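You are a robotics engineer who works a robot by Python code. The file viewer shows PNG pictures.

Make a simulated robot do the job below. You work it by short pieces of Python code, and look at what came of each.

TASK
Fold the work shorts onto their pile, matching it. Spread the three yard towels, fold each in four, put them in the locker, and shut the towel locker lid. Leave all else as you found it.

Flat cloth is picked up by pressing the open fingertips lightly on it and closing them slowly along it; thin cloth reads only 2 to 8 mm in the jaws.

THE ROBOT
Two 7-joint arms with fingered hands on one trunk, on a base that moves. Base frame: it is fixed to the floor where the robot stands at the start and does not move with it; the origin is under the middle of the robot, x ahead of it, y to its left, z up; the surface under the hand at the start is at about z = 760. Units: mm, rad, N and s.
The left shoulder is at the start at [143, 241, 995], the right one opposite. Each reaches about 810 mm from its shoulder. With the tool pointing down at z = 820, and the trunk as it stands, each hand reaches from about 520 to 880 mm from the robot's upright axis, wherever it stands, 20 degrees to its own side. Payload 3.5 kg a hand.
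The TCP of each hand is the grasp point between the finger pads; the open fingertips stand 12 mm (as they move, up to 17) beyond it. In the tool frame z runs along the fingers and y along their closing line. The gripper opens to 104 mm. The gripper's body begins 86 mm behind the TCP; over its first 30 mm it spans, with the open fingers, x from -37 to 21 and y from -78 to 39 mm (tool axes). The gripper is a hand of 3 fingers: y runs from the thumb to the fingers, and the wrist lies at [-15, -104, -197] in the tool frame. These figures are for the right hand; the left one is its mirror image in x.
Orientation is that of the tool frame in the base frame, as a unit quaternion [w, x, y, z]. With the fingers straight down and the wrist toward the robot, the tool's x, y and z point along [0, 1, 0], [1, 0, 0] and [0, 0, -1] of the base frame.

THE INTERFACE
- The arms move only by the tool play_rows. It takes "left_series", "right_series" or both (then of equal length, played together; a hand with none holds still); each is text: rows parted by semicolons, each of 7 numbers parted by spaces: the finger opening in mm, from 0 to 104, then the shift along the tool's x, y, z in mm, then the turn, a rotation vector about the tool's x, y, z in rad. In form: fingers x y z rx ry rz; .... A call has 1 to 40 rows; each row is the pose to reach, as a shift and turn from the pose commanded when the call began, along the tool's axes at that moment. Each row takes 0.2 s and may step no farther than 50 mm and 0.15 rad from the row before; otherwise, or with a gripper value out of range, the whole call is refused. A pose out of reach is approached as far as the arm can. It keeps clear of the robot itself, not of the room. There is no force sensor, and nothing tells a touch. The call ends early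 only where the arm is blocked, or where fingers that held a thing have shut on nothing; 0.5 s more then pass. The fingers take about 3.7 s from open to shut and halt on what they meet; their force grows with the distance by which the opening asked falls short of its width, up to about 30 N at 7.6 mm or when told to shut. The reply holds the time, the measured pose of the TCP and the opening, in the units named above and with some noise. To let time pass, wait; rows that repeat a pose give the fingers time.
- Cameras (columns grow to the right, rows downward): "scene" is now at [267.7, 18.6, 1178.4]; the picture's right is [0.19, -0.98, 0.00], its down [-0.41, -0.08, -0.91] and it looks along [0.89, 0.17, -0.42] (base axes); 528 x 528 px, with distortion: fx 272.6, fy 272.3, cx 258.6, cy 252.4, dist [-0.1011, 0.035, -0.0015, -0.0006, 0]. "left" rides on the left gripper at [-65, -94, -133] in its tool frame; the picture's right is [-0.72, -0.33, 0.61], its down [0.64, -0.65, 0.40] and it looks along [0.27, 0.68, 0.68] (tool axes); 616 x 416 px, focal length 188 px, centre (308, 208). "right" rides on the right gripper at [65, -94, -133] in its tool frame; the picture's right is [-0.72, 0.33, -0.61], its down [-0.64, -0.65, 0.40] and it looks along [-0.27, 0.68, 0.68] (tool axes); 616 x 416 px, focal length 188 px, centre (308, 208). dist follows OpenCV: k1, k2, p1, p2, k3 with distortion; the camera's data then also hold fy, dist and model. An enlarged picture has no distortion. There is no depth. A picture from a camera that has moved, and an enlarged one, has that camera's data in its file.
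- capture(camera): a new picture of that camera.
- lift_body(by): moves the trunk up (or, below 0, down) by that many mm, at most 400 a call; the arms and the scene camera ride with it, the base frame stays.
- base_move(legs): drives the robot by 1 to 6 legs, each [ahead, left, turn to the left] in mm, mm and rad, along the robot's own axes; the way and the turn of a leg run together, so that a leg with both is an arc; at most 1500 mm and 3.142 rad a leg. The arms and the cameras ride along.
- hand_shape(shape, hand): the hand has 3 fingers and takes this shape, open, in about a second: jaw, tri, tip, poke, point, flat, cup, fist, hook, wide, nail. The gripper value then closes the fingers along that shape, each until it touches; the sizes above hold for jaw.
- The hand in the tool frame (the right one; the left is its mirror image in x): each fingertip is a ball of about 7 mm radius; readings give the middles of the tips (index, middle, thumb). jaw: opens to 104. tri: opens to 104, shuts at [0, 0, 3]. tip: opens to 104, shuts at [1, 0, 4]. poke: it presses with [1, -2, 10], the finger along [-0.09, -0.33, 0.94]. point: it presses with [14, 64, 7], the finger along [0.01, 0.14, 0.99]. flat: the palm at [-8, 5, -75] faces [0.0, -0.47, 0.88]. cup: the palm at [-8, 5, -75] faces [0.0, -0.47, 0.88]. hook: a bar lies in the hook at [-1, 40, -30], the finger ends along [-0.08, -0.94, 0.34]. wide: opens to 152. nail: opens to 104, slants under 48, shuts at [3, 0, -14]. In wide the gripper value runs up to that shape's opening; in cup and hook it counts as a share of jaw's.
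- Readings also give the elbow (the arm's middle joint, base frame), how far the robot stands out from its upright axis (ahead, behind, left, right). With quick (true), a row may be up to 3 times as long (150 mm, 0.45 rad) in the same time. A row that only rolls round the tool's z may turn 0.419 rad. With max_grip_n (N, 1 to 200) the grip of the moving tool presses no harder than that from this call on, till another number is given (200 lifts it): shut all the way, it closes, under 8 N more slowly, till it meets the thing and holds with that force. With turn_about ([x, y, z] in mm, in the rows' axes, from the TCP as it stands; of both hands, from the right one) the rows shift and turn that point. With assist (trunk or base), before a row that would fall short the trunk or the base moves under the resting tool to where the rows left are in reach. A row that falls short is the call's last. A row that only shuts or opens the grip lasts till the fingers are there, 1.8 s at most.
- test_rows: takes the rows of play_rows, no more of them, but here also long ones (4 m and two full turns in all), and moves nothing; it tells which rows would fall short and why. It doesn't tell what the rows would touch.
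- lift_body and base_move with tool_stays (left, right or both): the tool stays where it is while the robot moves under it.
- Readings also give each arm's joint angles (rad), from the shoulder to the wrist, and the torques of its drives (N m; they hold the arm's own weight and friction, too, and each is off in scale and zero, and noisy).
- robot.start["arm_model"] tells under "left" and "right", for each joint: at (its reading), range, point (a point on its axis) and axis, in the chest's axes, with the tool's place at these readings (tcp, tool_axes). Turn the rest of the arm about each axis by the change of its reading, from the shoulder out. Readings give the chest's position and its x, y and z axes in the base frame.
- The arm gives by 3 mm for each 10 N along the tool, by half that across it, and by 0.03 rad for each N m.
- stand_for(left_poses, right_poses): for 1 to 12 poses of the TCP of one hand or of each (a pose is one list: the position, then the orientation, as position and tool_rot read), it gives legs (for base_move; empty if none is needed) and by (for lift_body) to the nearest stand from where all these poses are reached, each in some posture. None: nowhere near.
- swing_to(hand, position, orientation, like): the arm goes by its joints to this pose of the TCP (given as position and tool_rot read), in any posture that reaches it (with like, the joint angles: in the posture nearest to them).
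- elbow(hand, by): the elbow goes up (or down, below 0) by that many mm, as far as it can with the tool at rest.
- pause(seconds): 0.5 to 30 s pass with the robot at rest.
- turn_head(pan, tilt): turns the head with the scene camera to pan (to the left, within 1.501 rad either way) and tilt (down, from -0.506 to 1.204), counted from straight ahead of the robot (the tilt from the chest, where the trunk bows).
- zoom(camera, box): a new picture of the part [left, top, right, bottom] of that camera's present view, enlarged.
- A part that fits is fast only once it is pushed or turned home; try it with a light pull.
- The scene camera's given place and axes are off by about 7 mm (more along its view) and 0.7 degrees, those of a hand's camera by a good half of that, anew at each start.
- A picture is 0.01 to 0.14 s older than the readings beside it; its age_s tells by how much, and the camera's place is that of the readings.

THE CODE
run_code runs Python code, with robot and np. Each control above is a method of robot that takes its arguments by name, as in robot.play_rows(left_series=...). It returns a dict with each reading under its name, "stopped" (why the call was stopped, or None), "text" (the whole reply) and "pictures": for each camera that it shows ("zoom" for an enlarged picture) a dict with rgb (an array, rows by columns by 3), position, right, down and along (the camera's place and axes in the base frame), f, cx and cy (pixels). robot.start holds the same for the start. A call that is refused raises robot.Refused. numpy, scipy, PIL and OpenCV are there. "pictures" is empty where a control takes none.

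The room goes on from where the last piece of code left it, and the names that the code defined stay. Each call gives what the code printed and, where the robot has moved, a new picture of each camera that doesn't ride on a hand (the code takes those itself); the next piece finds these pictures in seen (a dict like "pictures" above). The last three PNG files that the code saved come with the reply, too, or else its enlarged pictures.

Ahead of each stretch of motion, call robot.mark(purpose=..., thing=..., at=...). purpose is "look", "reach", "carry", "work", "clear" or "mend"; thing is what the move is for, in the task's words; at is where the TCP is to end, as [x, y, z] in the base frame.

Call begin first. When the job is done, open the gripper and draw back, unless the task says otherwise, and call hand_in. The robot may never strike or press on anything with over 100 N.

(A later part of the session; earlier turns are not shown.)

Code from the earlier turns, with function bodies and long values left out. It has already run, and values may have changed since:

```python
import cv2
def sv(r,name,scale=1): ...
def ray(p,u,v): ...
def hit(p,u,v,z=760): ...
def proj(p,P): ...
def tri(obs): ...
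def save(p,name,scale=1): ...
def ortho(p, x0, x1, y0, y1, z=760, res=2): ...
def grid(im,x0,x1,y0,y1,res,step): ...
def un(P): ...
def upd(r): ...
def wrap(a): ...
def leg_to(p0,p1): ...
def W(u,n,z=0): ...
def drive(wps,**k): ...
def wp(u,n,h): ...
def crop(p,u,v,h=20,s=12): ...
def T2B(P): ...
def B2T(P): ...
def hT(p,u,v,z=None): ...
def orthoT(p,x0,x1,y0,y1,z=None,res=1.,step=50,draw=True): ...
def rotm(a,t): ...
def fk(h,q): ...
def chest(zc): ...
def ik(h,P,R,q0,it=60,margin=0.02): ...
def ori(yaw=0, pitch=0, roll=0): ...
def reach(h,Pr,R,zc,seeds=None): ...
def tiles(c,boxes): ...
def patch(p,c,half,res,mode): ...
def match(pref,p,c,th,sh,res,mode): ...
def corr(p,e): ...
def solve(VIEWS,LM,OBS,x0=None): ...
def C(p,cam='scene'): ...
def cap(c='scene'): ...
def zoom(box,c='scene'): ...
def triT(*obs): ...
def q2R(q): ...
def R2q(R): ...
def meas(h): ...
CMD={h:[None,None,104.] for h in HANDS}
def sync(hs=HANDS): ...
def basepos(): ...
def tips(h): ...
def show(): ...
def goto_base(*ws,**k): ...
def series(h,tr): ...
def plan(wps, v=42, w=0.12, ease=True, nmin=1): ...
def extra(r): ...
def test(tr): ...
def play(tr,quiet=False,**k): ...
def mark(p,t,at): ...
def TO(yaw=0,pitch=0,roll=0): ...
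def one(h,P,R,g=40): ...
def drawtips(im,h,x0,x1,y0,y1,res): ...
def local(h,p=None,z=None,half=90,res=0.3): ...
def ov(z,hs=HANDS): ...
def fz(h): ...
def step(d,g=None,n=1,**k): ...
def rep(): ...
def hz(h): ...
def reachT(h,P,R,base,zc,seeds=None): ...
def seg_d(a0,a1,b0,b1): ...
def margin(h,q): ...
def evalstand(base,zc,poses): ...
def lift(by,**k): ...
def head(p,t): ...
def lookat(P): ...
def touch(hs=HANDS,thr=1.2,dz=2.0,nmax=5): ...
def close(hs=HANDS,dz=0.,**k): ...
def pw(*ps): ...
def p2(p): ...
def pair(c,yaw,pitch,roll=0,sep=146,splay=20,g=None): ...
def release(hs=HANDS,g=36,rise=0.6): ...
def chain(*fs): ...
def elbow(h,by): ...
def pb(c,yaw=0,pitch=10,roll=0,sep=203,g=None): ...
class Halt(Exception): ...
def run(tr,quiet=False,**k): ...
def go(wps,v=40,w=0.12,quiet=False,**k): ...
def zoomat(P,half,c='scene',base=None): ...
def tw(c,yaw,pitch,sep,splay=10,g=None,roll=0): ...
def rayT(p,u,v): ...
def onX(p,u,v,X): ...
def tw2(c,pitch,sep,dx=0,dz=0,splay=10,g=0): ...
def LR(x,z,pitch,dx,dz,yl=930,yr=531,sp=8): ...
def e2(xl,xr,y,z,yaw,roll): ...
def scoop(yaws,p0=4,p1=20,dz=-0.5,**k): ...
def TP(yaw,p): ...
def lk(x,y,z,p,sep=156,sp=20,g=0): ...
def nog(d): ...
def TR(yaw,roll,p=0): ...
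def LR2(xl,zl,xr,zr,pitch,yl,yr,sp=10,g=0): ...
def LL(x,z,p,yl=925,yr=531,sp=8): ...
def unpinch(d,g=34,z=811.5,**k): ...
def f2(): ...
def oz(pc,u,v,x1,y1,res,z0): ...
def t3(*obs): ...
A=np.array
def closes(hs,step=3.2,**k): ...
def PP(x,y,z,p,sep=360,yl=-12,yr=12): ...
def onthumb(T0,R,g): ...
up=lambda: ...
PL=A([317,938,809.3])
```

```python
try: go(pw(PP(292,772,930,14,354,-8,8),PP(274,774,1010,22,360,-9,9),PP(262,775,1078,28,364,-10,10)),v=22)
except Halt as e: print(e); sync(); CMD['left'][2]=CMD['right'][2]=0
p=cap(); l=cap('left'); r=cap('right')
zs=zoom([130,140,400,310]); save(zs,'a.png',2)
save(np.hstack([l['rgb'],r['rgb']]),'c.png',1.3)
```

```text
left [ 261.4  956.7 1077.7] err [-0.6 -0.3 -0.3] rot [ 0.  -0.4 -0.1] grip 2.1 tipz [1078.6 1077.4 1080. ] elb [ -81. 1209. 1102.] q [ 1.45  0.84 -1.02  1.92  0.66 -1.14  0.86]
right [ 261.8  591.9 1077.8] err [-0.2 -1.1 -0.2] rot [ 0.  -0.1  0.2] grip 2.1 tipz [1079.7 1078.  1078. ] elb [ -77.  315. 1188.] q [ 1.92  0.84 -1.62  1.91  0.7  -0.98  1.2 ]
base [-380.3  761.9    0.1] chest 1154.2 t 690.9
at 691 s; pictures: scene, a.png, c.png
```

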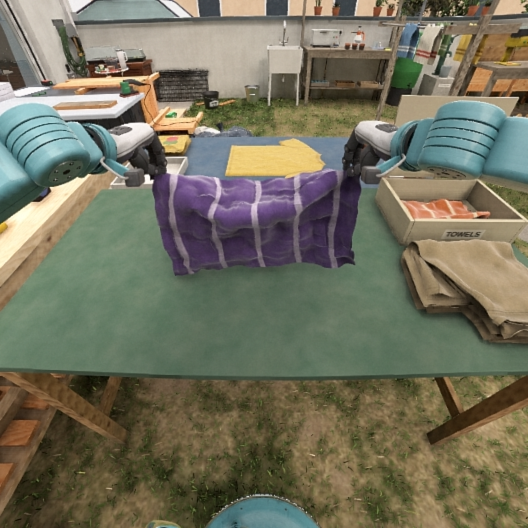

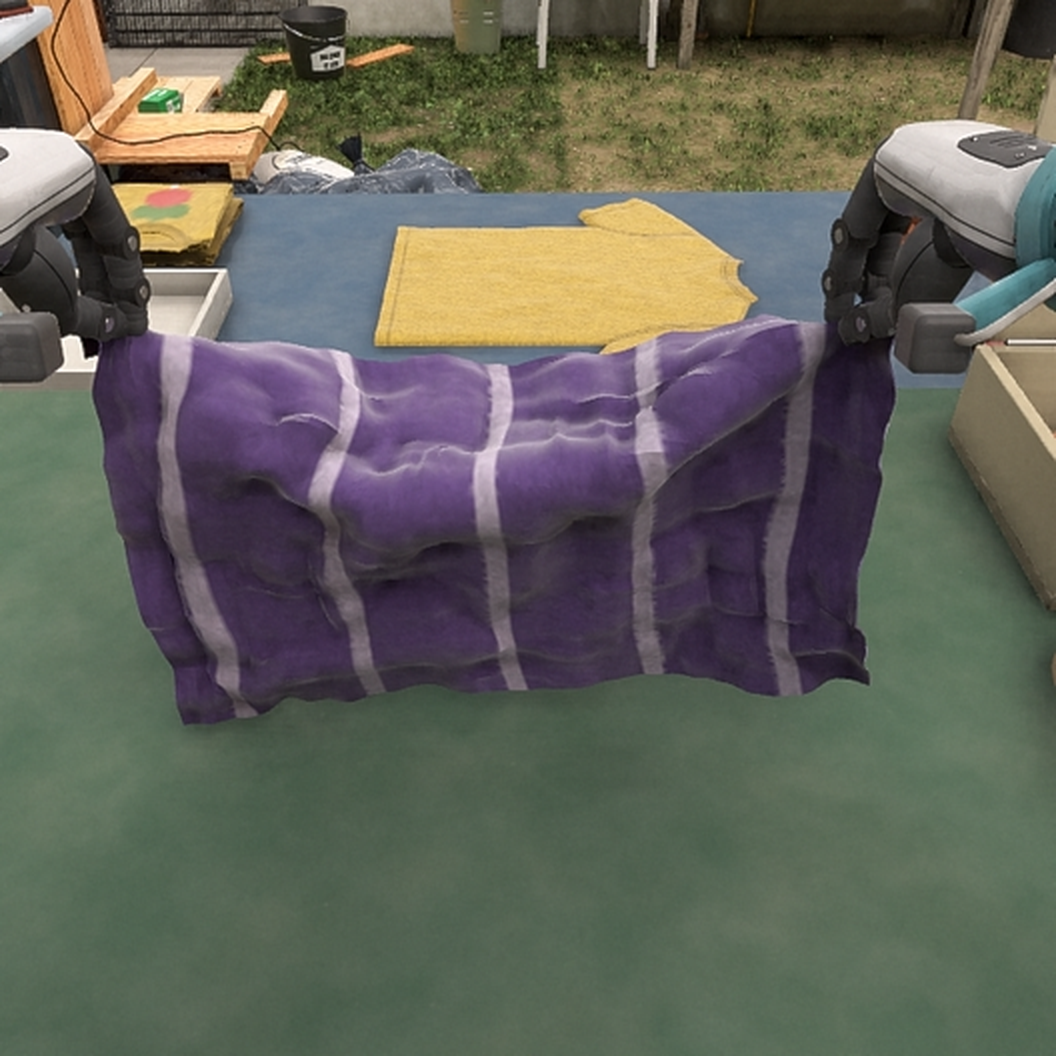

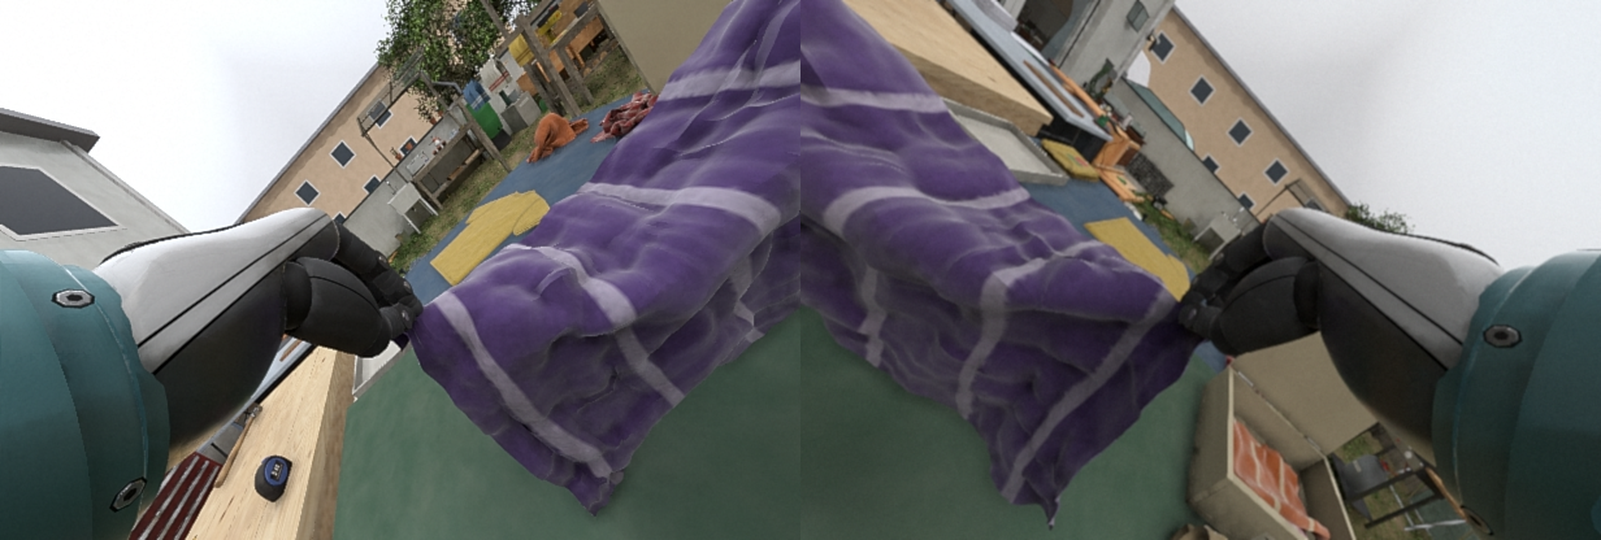

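```python
print('Lc',t3((zs,184,723,2),(l,595,516,1.3)))
print('s1',t3((zs,246,716,2),(l,617,482,1.3)))
print('s2',t3((zs,376,694,2),(l,678,403,1.3)))
print('mid',t3((zs,517,689,2),(l,754,340,1.3),(r,874-801,364,1.3)))
print('s4',t3((zs,654,673,2),(r,966-801,416,1.3)))
print('s5',t3((zs,790,695,2),(r,1009-801,501,1.3)))
print('Rc',t3((zs,869,684,2),(r,1052-801,528,1.3)))
print('top mid',t3((zs,500,365,2),(l,585,187,1.3),(r,941-801,103,1.3)))
print('top s2',t3((zs,340,351,2),(l,520,247,1.3)))
print('top s4',t3((zs,648,345,2),(r,1025-801,195,1.3)))
```

```text
Lc (array([249.7, 975.4, 802.6]), array([ 1.6, -0.6, -0.5,  1.9]))
s1 (array([261.1, 938.2, 796.5]), array([ 0.9, -0.5, -0.1,  1.2]))
s2 (array([266.1, 846.8, 816.2]), array([ 2.5, -2.6,  1.1,  4.4]))
mid (array([267.6, 756.7, 816.6]), array([-0.4, -1.3,  3.5,  2.3,  2.4, -0.4]))
s4 (array([273.1, 665.3, 823.5]), array([-0.3, -0.2, -0. ,  0.4]))
s5 (array([239.3, 583.1, 836.6]), array([ 0.6,  0.2, -0.3, -0.7]))
Rc (array([235.1, 539.3, 851.1]), array([-0.6, -0.1,  0.4,  0.6]))
top mid (array([ 269.5,  789.4, 1054.8]), array([-23.2,  -3.3,  17.1, -17.5,  12.4,  19.1]))
top s2 (array([ 304.6,  853.7, 1037.1]), array([-0.3,  3.2, -2.1, -2.4]))
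top s4 (array([ 218.6,  698.4, 1085.6]), array([ 0.1,  2.3,  2.4, -2.4]))
at 691 s; pictures: none, as the robot has not moved
```

```python
def P2(xl,zl,xr,zr,p,yl=957,yr=594,sp=10): return {'left':((xl,yl,zl),TP(-sp,p),0),'right':((xr,yr,zr),TP(sp,p),0)}
tr=chain(lambda:plan(pw(P2(268,1108,280,1076,28)),v=14,nmin=3),
         lambda:plan(pw(P2(240,1076,250,1042,26),P2(175,1005,182,969,20),P2(104,926,106,889,10)),v=22))
try: run(tr)
except Halt as e: print(e); sync(); CMD['left'][2]=CMD['right'][2]=0
p=cap(); l=cap('left'); r=cap('right')
zs=zoomat((170,770,830),240,base=p); save(zs,'a.png',2)
save(np.hstack([l['rgb'],r['rgb']]),'c.png',1.3)
save(orthoT(zs,60,330,500,1040,z=804,res=0.5),'b.png')
```

```text
left [104.1 957.8 924.8] err [ 0.1  0.8 -1.2] rot [ 0.2 -0.1  0. ] grip 2.1 tipz [923.2 924.  926.4] elb [-143. 1249. 1068.] q [ 1.18  1.04 -1.14  2.37  0.6  -1.32  1.11]
right [106.9 593.4 889.3] err [ 0.9 -0.6  0.3] rot [ 0.   0.2 -0.1] grip 2.1 tipz [887.9 888.2 889.9] elb [-101.  291. 1122.] q [ 1.62  0.95 -1.78  2.31  0.48 -1.2   1.46]
base [-380.3  761.9    0.1] chest 1154.7 t 697.4
at 697 s; pictures: scene, a.png, c.png, b.png
```

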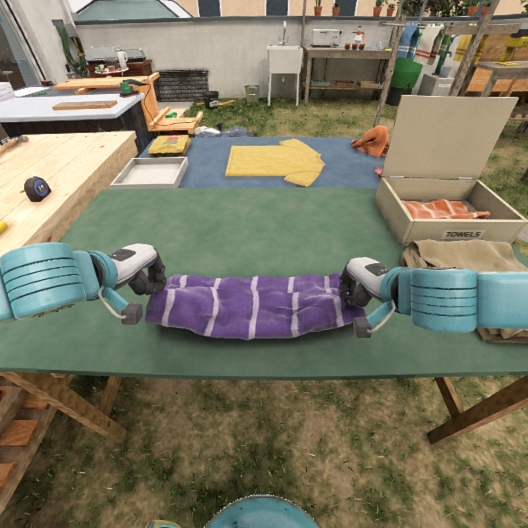

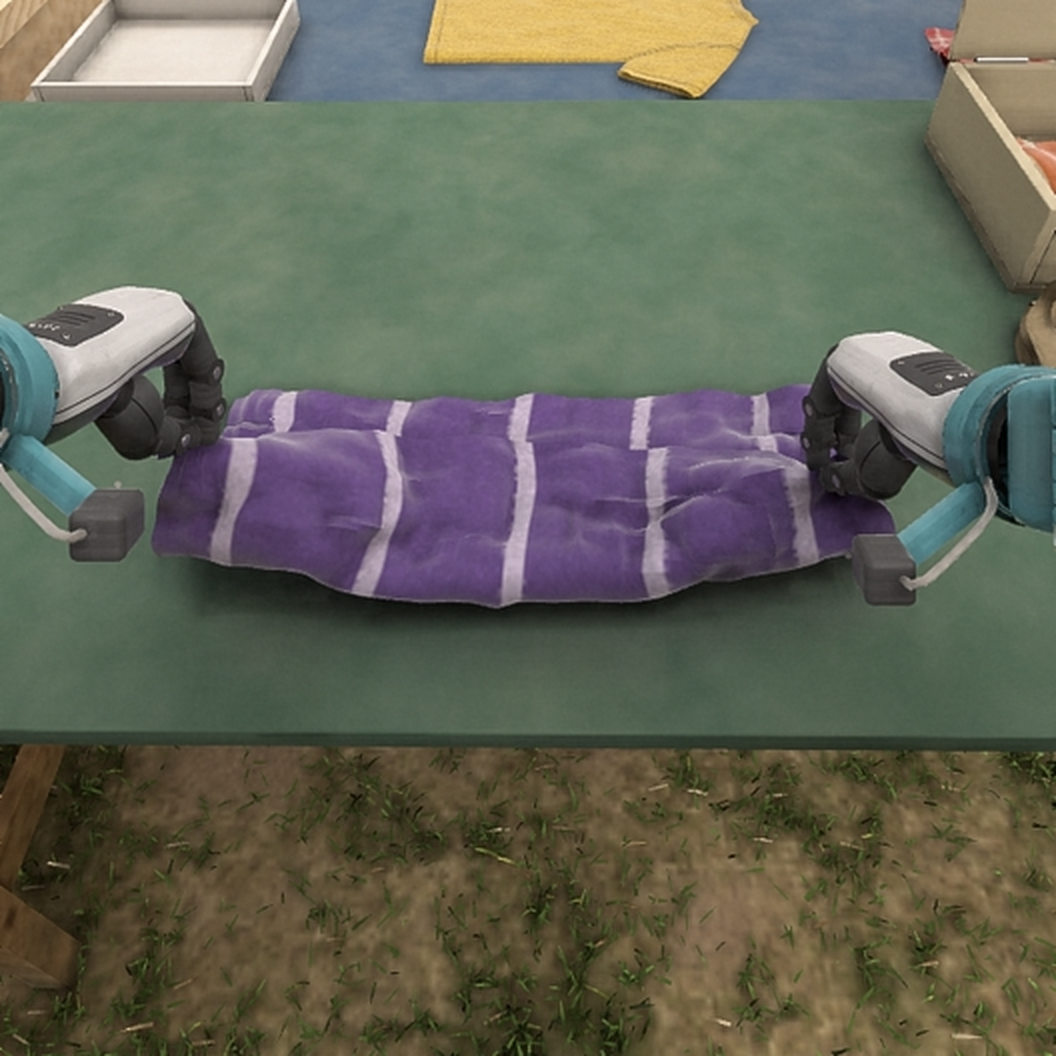

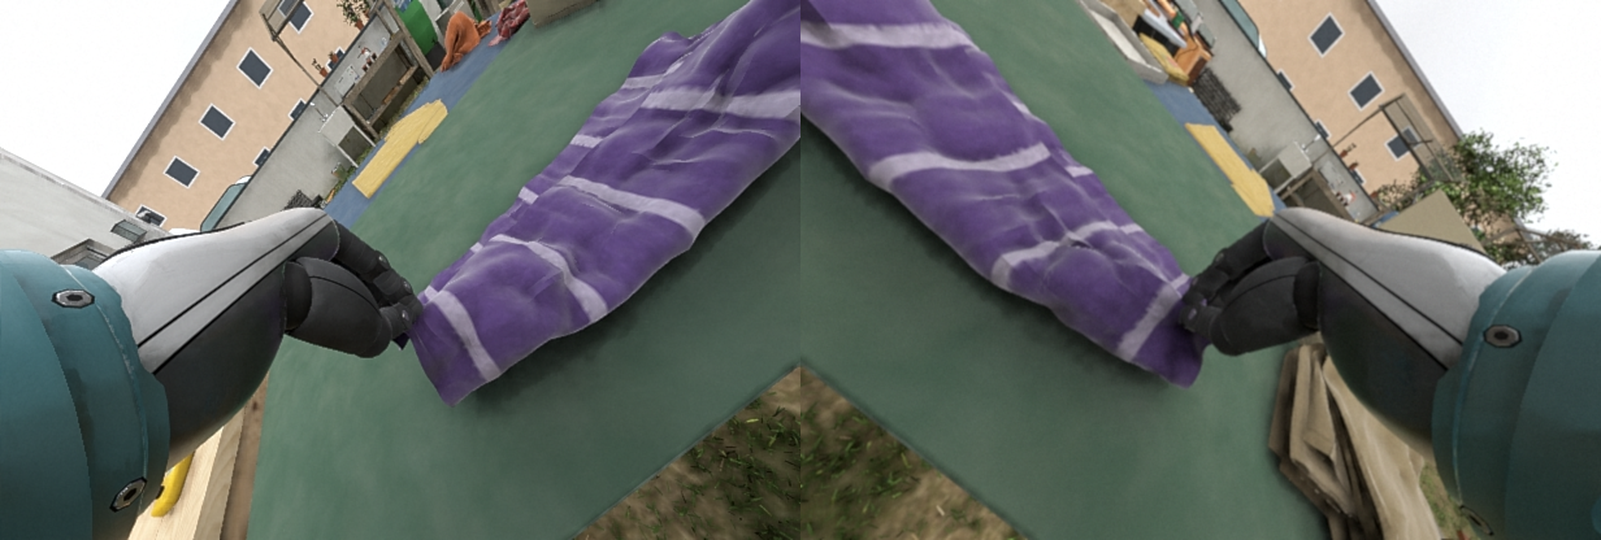

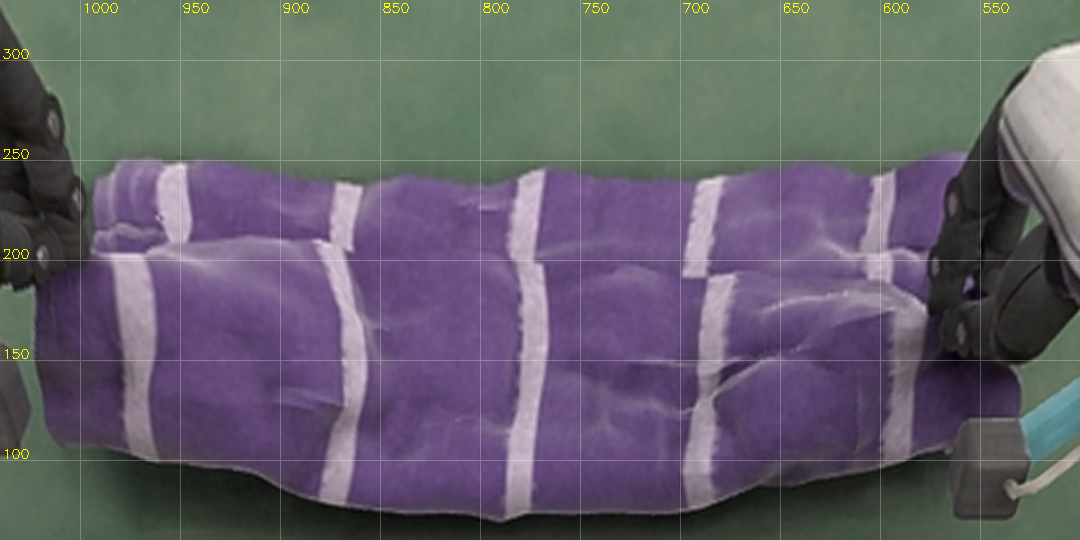

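```python
try: go(pw(P2(160,910,145,876,8,963,594),P2(205,870,180,848,5,968,594),P2(229,824,198,823,3,970,594)),v=18)
except Halt as e: print(e); sync(); CMD['left'][2]=CMD['right'][2]=0
p=cap(); l=cap('left'); r=cap('right')
zs=zoomat((170,770,820),240,base=p); save(zs,'a.png',2)
save(np.hstack([hz('left')['rgb'],hz('right')['rgb']]),'c.png',1.2)
save(orthoT(zs,50,330,500,1040,z=810,res=0.5),'b.png')
```

```text
left [229.4 970.1 823.1] err [ 0.4  0.1 -0.9] rot [-0.2 -0.6 -0.1] grip 2.1 tipz [820.7 821.6 824.4] elb [ -92. 1192. 1031.] q [ 1.18  0.77 -1.22  1.66  0.69 -1.    0.79]
right [199.3 593.6 823.7] err [ 1.3 -0.4  0.7] rot [ 0.2 -0.3  0. ] grip 2.1 tipz [821.2 822.1 824.4] elb [ -58.  338. 1107.] q [ 1.6   0.74 -1.83  1.78  0.67 -0.91  1.27]
base [-380.3  761.9    0.1] chest 1153.4 t 700.3
at 700 s; pictures: scene, a.png, c.png, b.png
```

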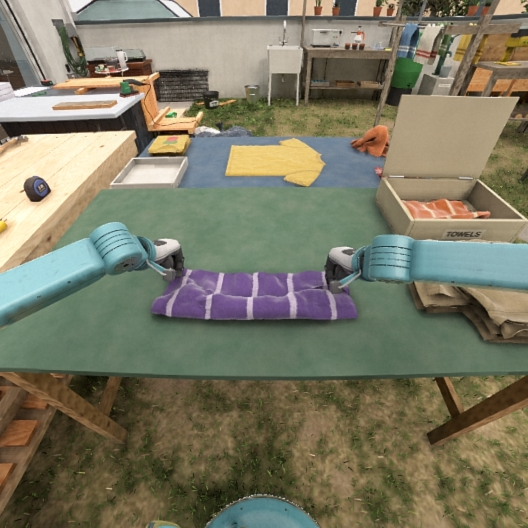

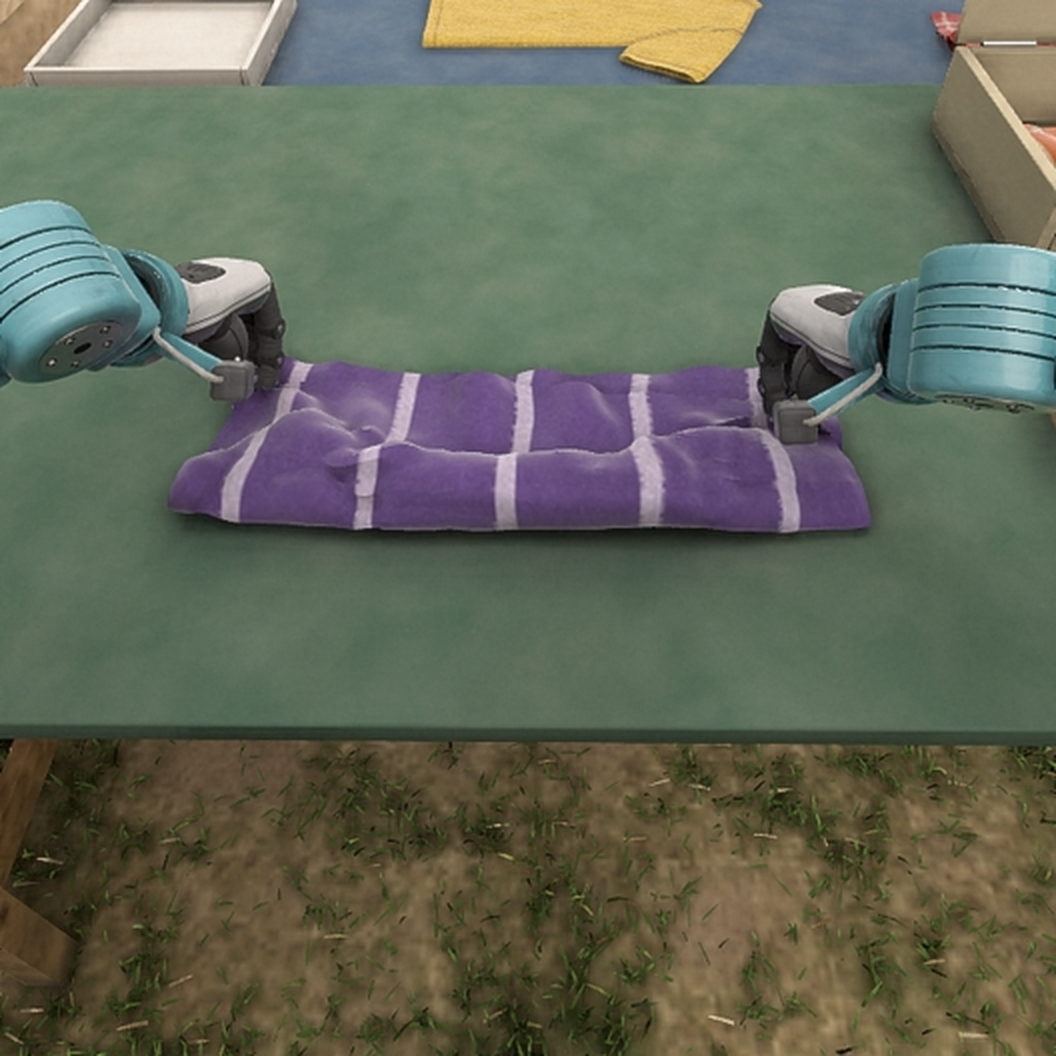

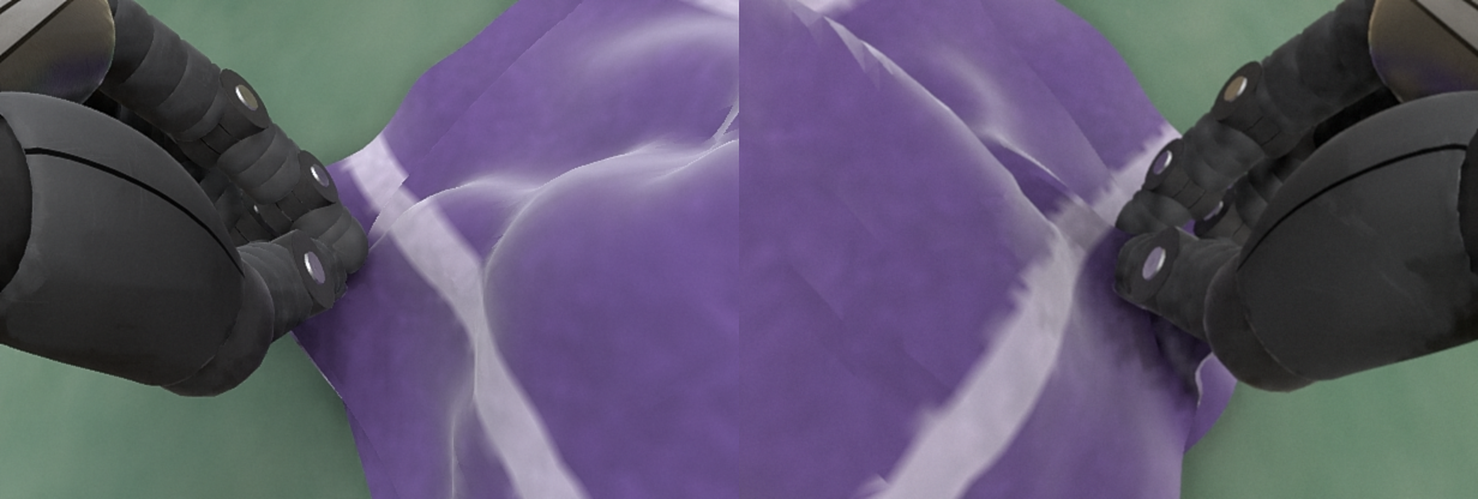

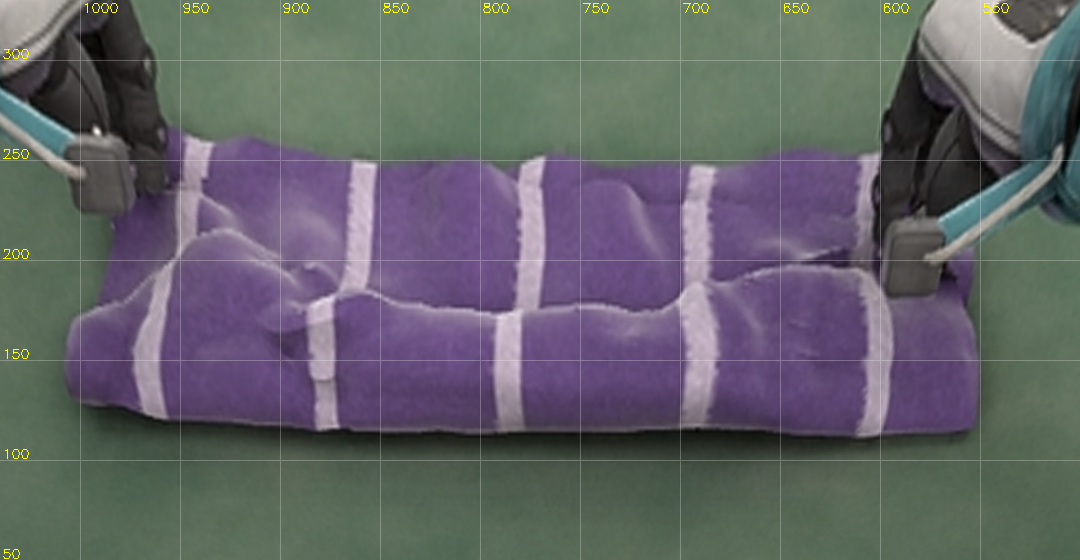

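```python
za=zoomat((225,890,808),85,base=p); zb=zoomat((220,665,808),85,base=p)
def enh(im):
    g=cv2.cvtColor(im,cv2.COLOR_RGB2LAB); g[...,0]=cv2.createCLAHE(4,(4,4)).apply(g[...,0]); return cv2.cvtColor(g,cv2.COLOR_LAB2RGB)
save(np.hstack([enh(orthoT(za,150,290,790,990,z=807,res=0.27,step=20,draw=False)),enh(orthoT(zb,150,290,570,770,z=807,res=0.27,step=20,draw=False))]),'a.png')
save(np.hstack([orthoT(l,150,290,790,990,z=807,res=0.27,step=20),orthoT(r,150,290,570,770,z=807,res=0.27,step=20)]),'b.png')
```

```text
at 700 s; pictures: a.png, b.png
```

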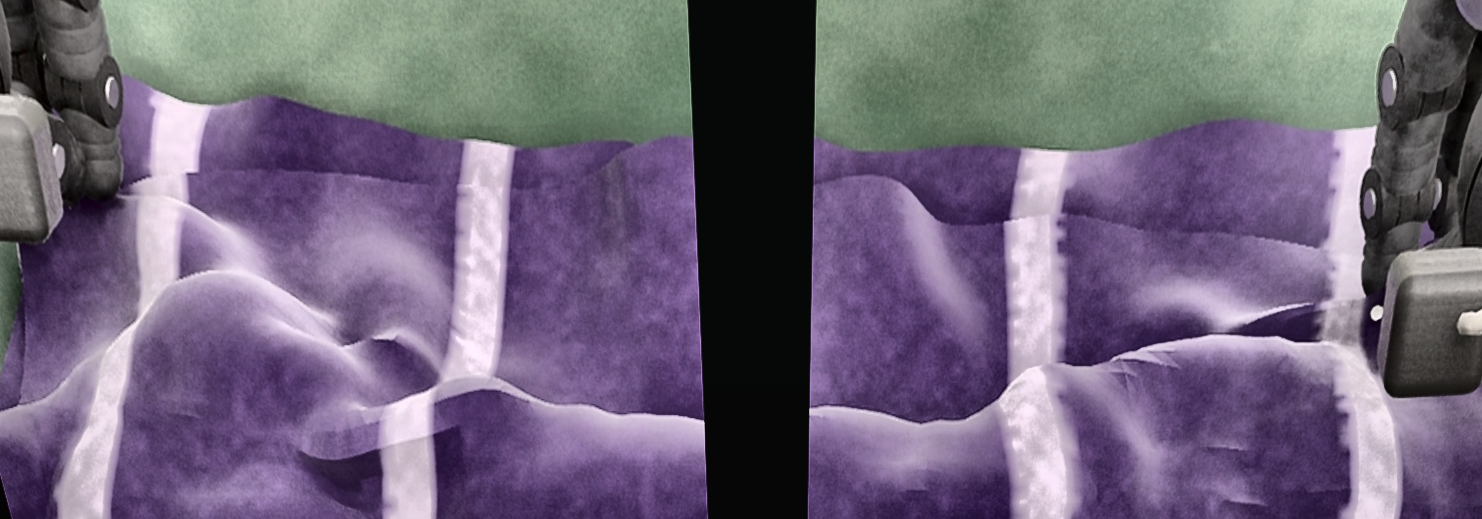

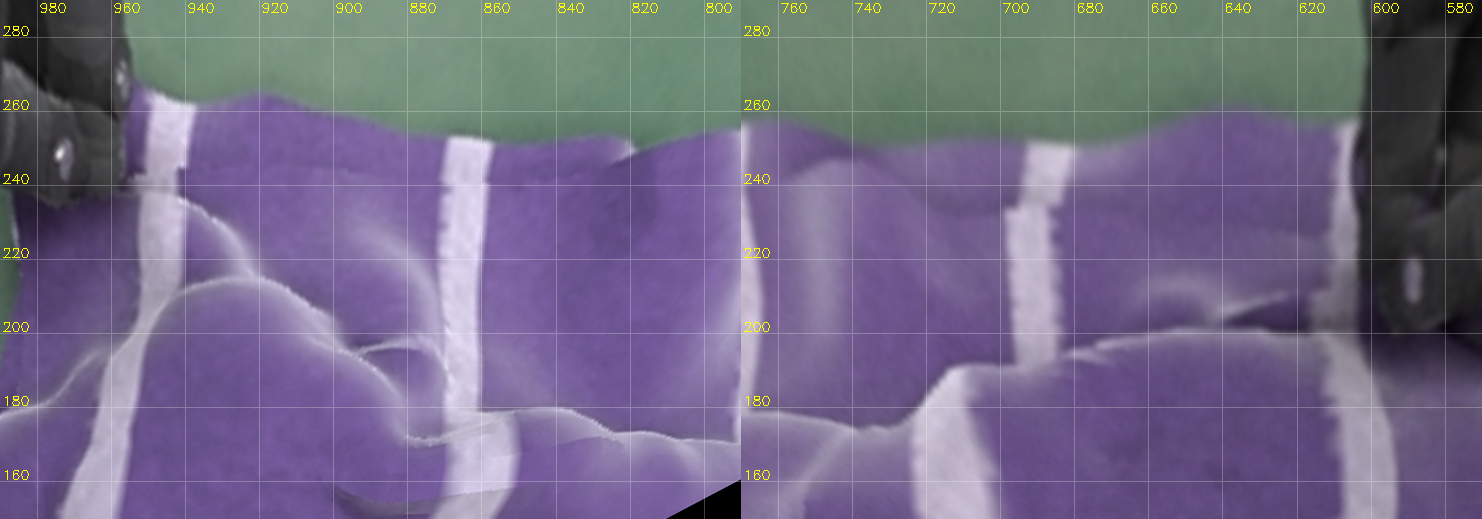

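```python
tr=chain(lambda:plan(pw(P2(236,836,209,838,3,970,594),P2(243,826,221,826,3,970,594),P2(243,816,221,816,3,970,594)),v=10),
         lambda:unpinch({'left':(13,-2,0),'right':(13,2,0)},g=34,z=814),
         lambda:plan({'left':[(CMD['left'][0]+[0,0,22],None,34),((235,985,880),TP(-25,3),36)],'right':[(CMD['right'][0]+[0,0,22],None,34),((222,580,880),TP(20,3),36)]},v=26))
mark('clear','purple yard towel',(228,780,880))
try: run(tr)
except Halt as e: print(e); sync()
p=cap(); l=cap('left'); r=cap('right')
zs=zoomat((180,770,820),240,base=p); save(zs,'a.png',2)
save(np.hstack([orthoT(l,90,320,840,1040,z=808,res=0.3,step=20),orthoT(r,90,320,520,720,z=808,res=0.3,step=20)]),'c.png')
save(orthoT(zs,50,330,500,1040,z=810,res=0.5),'b.png')
```

```text
left [235.6 985.7 879.2] err [ 0.6  0.7 -0.8] rot [ 0.  -0.5 -0.3] grip 34.5 tipz [877.  876.6 875.1] elb [ -93. 1209. 1065.] q [ 1.3   0.84 -1.2   1.62  1.06 -0.94  0.34]
right [223.8 579.6 880.9] err [ 1.8 -0.4  0.9] rot [ 0.  -0.3  0. ] grip 33.9 tipz [878.  878.4 876.8] elb [ -63.  327. 1142.] q [ 1.74  0.78 -1.82  1.71  1.   -0.78  0.86]
base [-380.3  761.9    0.1] chest 1154.2 t 704.8
at 705 s; pictures: scene, a.png, c.png, b.png
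```

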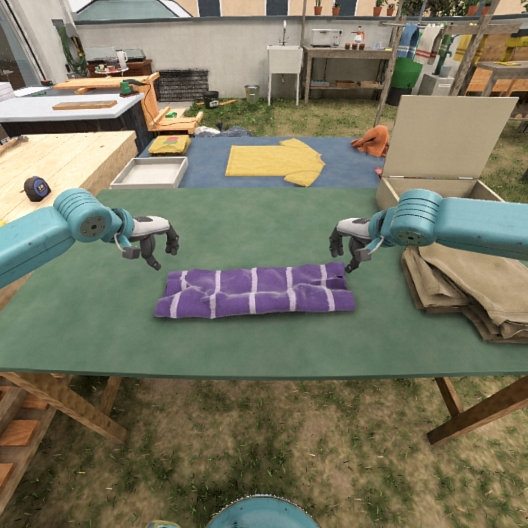

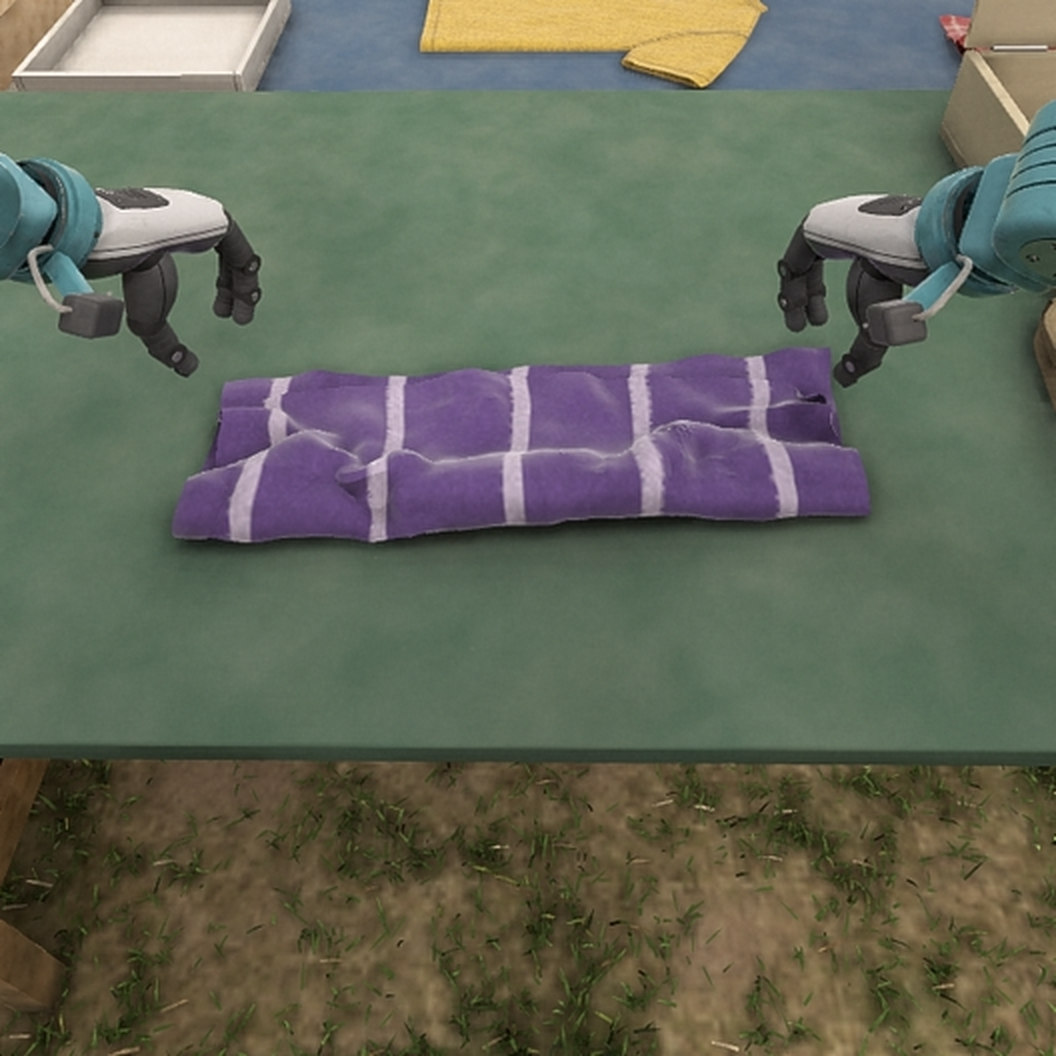

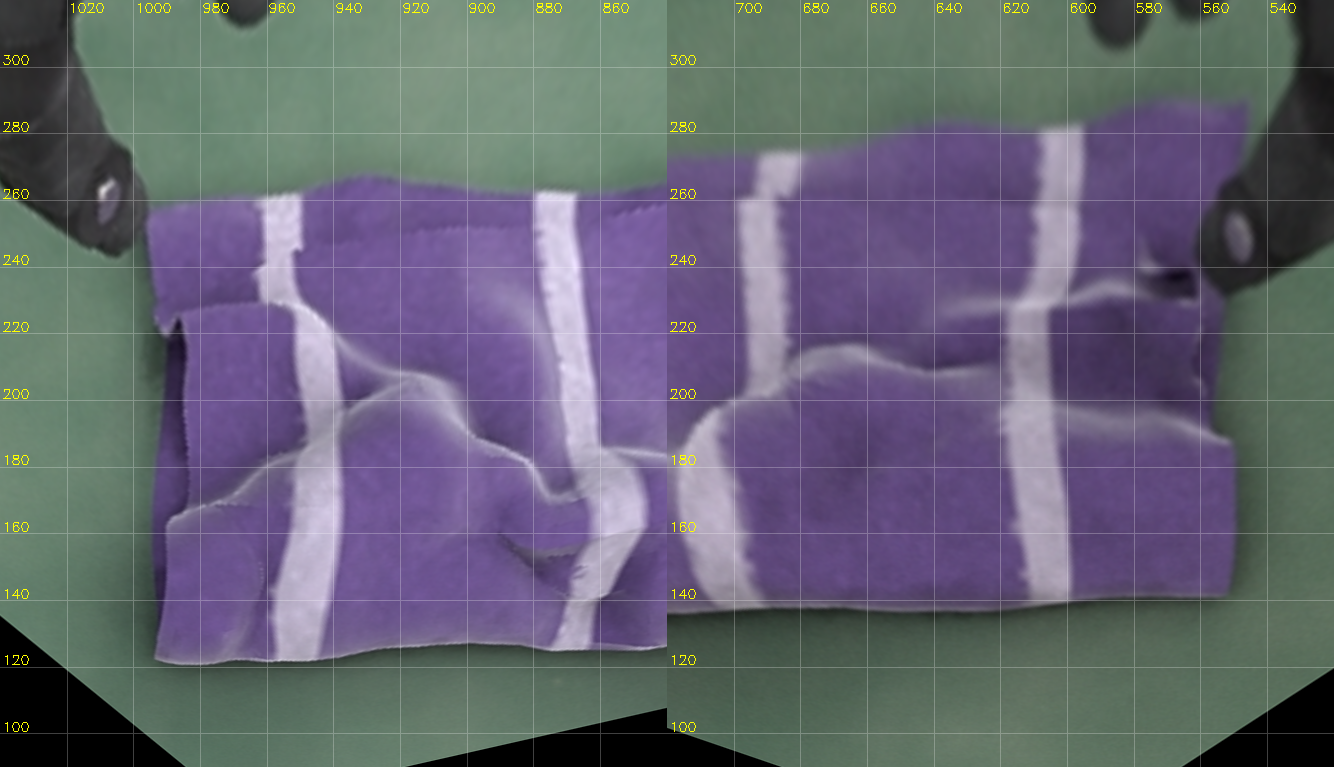

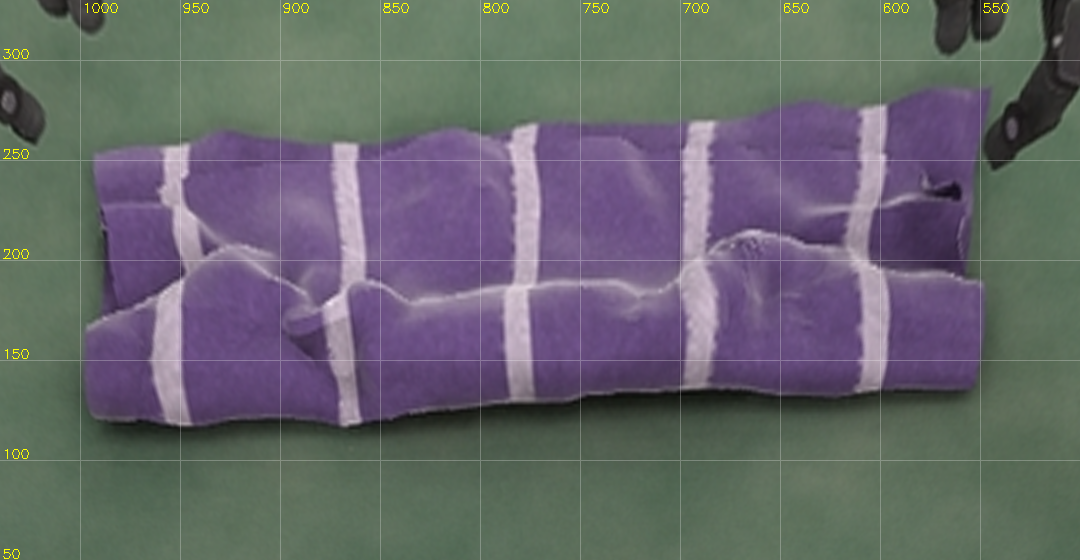

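```python
mark('work','purple yard towel (smooth the fold)',(148,778,814))
RL,RR=TP(-21,2),TP(21,2)
tr=chain(lambda:plan({'left':[((170,880,876),RL,20),((147,852,850),RL,16),((147,852,813.5),RL,16)],'right':[((175,670,876),RR,20),((156,699,850),RR,16),((156,699,813.5),RR,16)]},v=34),
         lambda:plan({'left':[((143,920,813.5),RL,16),((142,982,813.5),RL,16),((143,1000,822),RL,16),((150,1005,865),RL,24)],
                      'right':[((158,630,813.5),RR,16),((159,568,813.5),RR,16),((159,550,822),RR,16),((160,545,865),RR,24)]},v=24))
run(tr)
p=cap(); l=cap('left'); r=cap('right')
zs=zoomat((180,770,820),240,base=p); save(zs,'a.png',2)
save(np.hstack([orthoT(l,70,320,840,1040,z=808,res=0.3,step=20),orthoT(r,70,320,520,720,z=808,res=0.3,step=20)]),'c.png')
save(orthoT(zs,50,330,500,1040,z=810,res=0.5),'b.png')
```

```text
left [ 150.  1005.5  864.1] err [ 0.   0.5 -0.9] rot [-0.1 -0.2 -0.1] grip 24.0 tipz [860.6 860.4 859.8] elb [-149. 1255. 1074.] q [ 1.21  1.08 -1.23  1.99  0.9  -0.95  0.63]
right [160.9 544.6 865.5] err [ 0.9 -0.4  0.5] rot [0.3 0.1 0.1] grip 23.4 tipz [862.6 862.2 861.2] elb [-105.  285. 1148.] q [ 1.78  0.98 -1.93  1.96  0.9  -0.76  0.94]
base [-380.3  761.9    0.1] chest 1154.1 t 709.0
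at 709 s; pictures: scene, a.png, c.png, b.png
```

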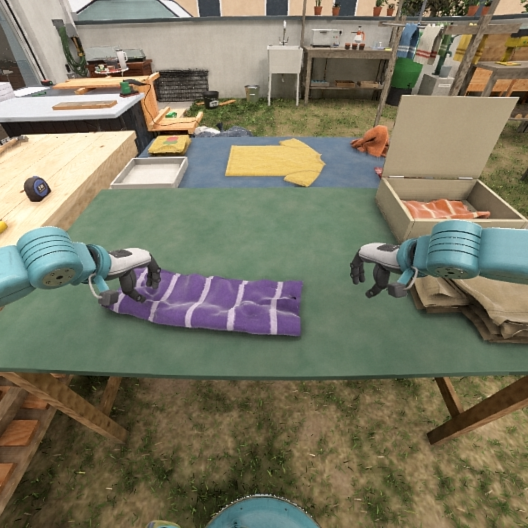

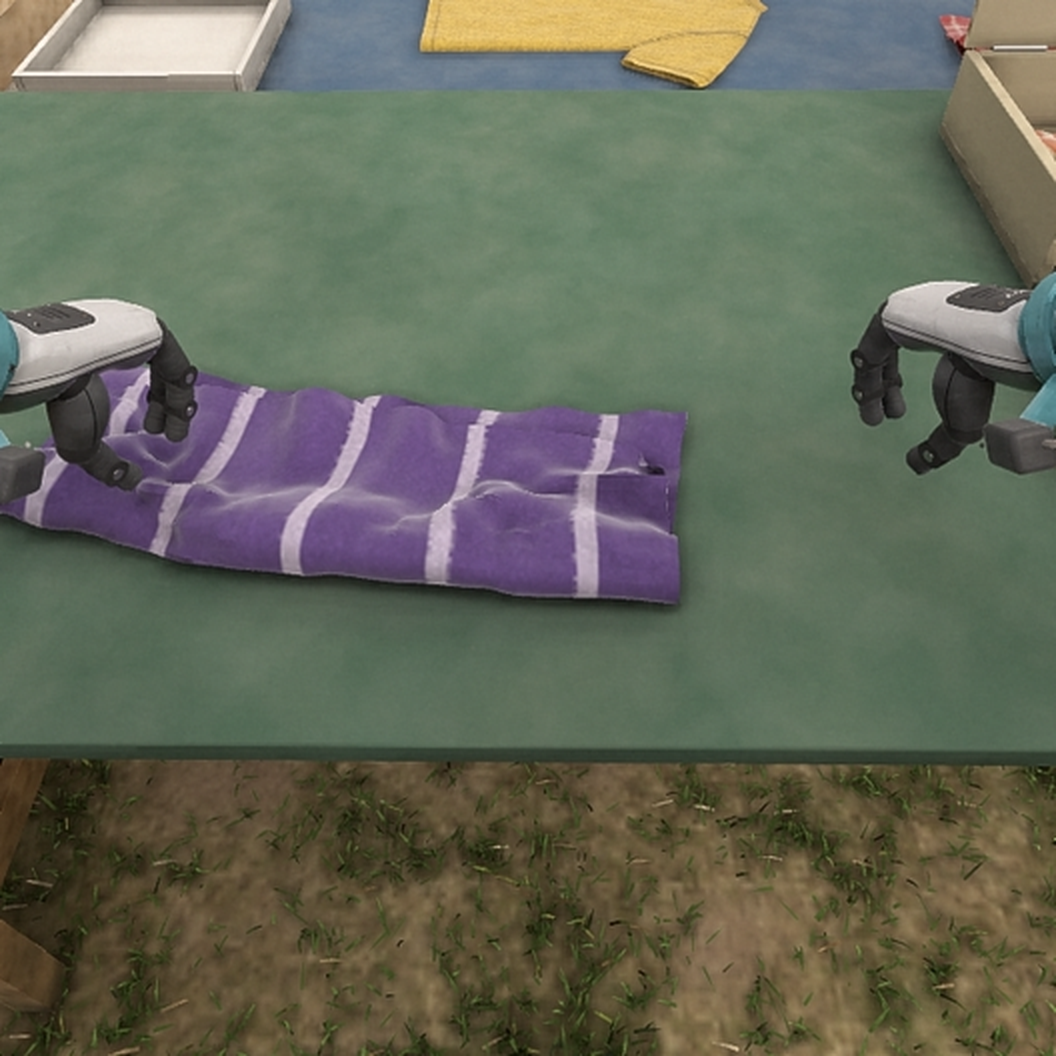

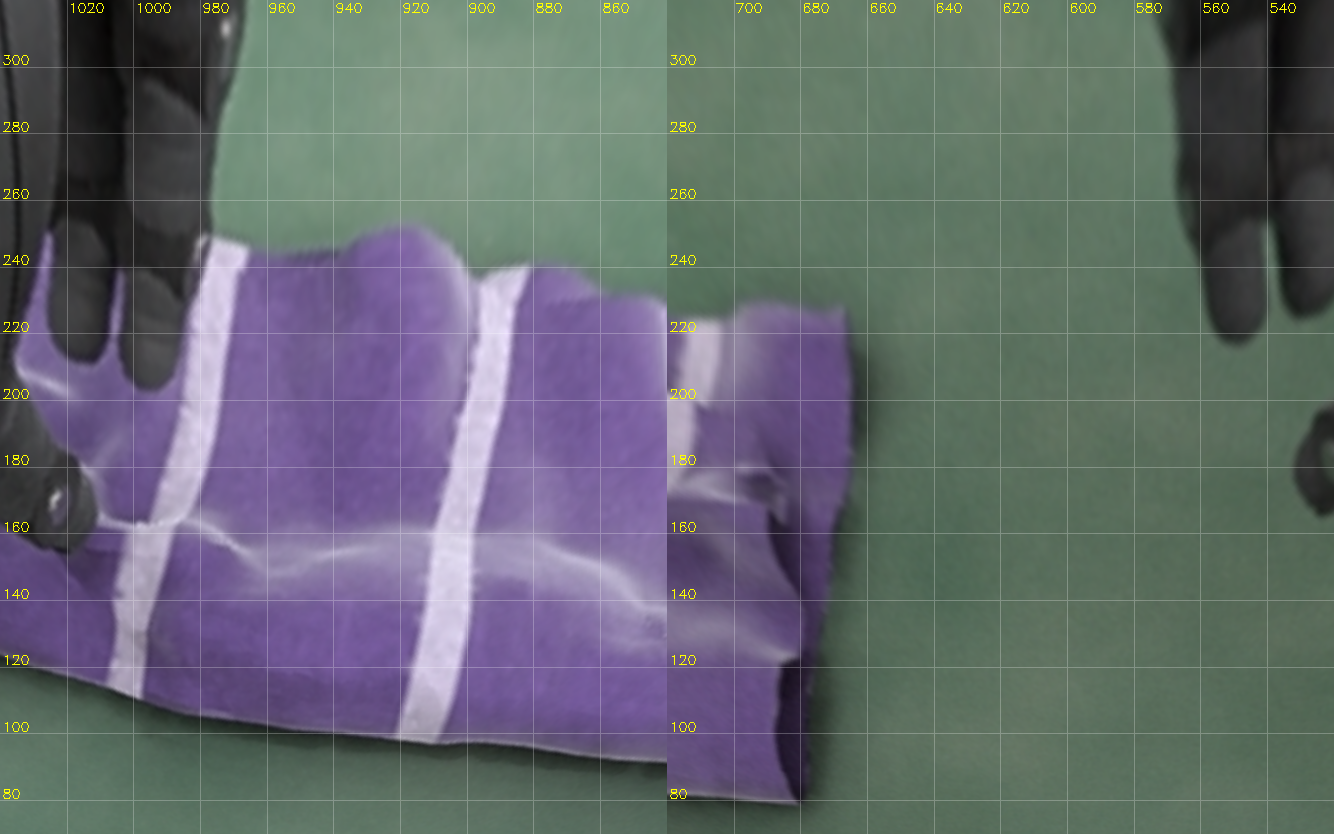

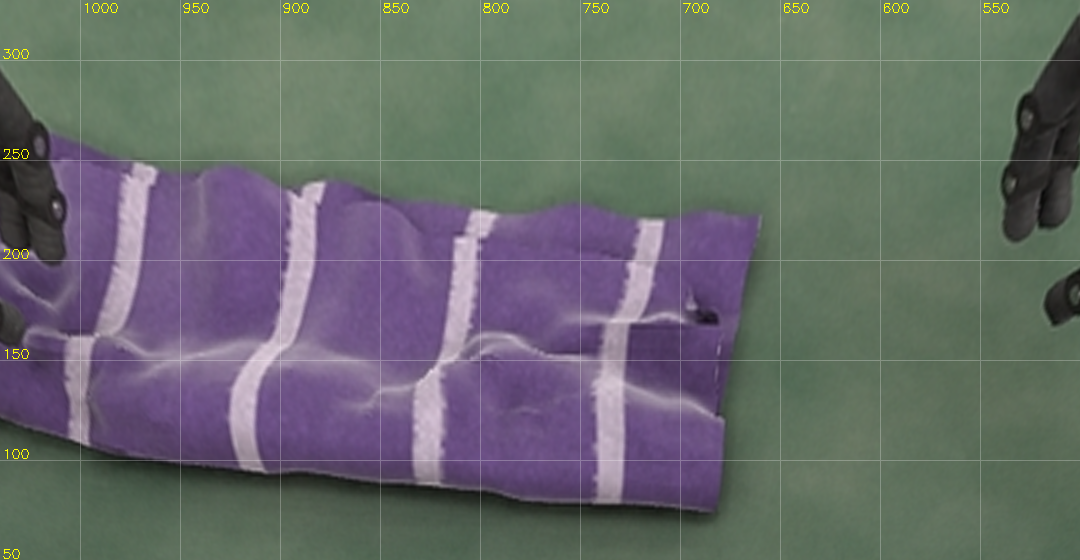

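```python
save(zoomat((165,715,812),70,base=p),'a.png',1.6)
save(zoomat((165,715,812),70,'right',base=r),'b.png',1.6)
save(orthoT(p,50,330,620,1180,z=810,res=0.5),'c.png')
for bb in [(-380,762,0),(-360,850,0),(-345,860,-5),(-340,880,-5),(-350,900,-10)]:
    print(bb,evalstand(bb,1154,[{'left':(A([215,1075,812.]),TP(-85,3)),'right':(A([165,900,812.]),TR(0,22,2))},{'left':(A([175,910,990.]),TP(-85,0)),'right':(A([165,900,812.]),TR(0,22,2))},{'left':(A([150,735,830.]),TP(-80,0))}]))
```

```text
(-380, 762, 0) ['0.56,e0.7/0.41,e1.4 d360', '0.52,e1.4/0.41,e1.4 d305', '0.69,e1.4']
(-360, 850, 0) ['0.72,e1.1/0.71,e1.7 d406', '0.61,e1.5/0.71,e1.7 d312', '0.47,e1.3']
(-345, 860, -5) ['0.80,e1.4/0.64,e1.7 d412', '0.62,e1.7/0.64,e1.7 d312', '0.60,e1.4']
(-340, 880, -5) ['0.84,e1.4/0.71,e1.8 d412', '0.64,e1.7/0.71,e1.8 d312', '0.54,e1.4']
(-350, 900, -10) ['0.89,e1.5/0.64,e1.7 d412', '0.65,e1.7/0.64,e1.7 d312', '0.60,e1.4']
at 709 s; pictures: a.png, b.png, c.png
```

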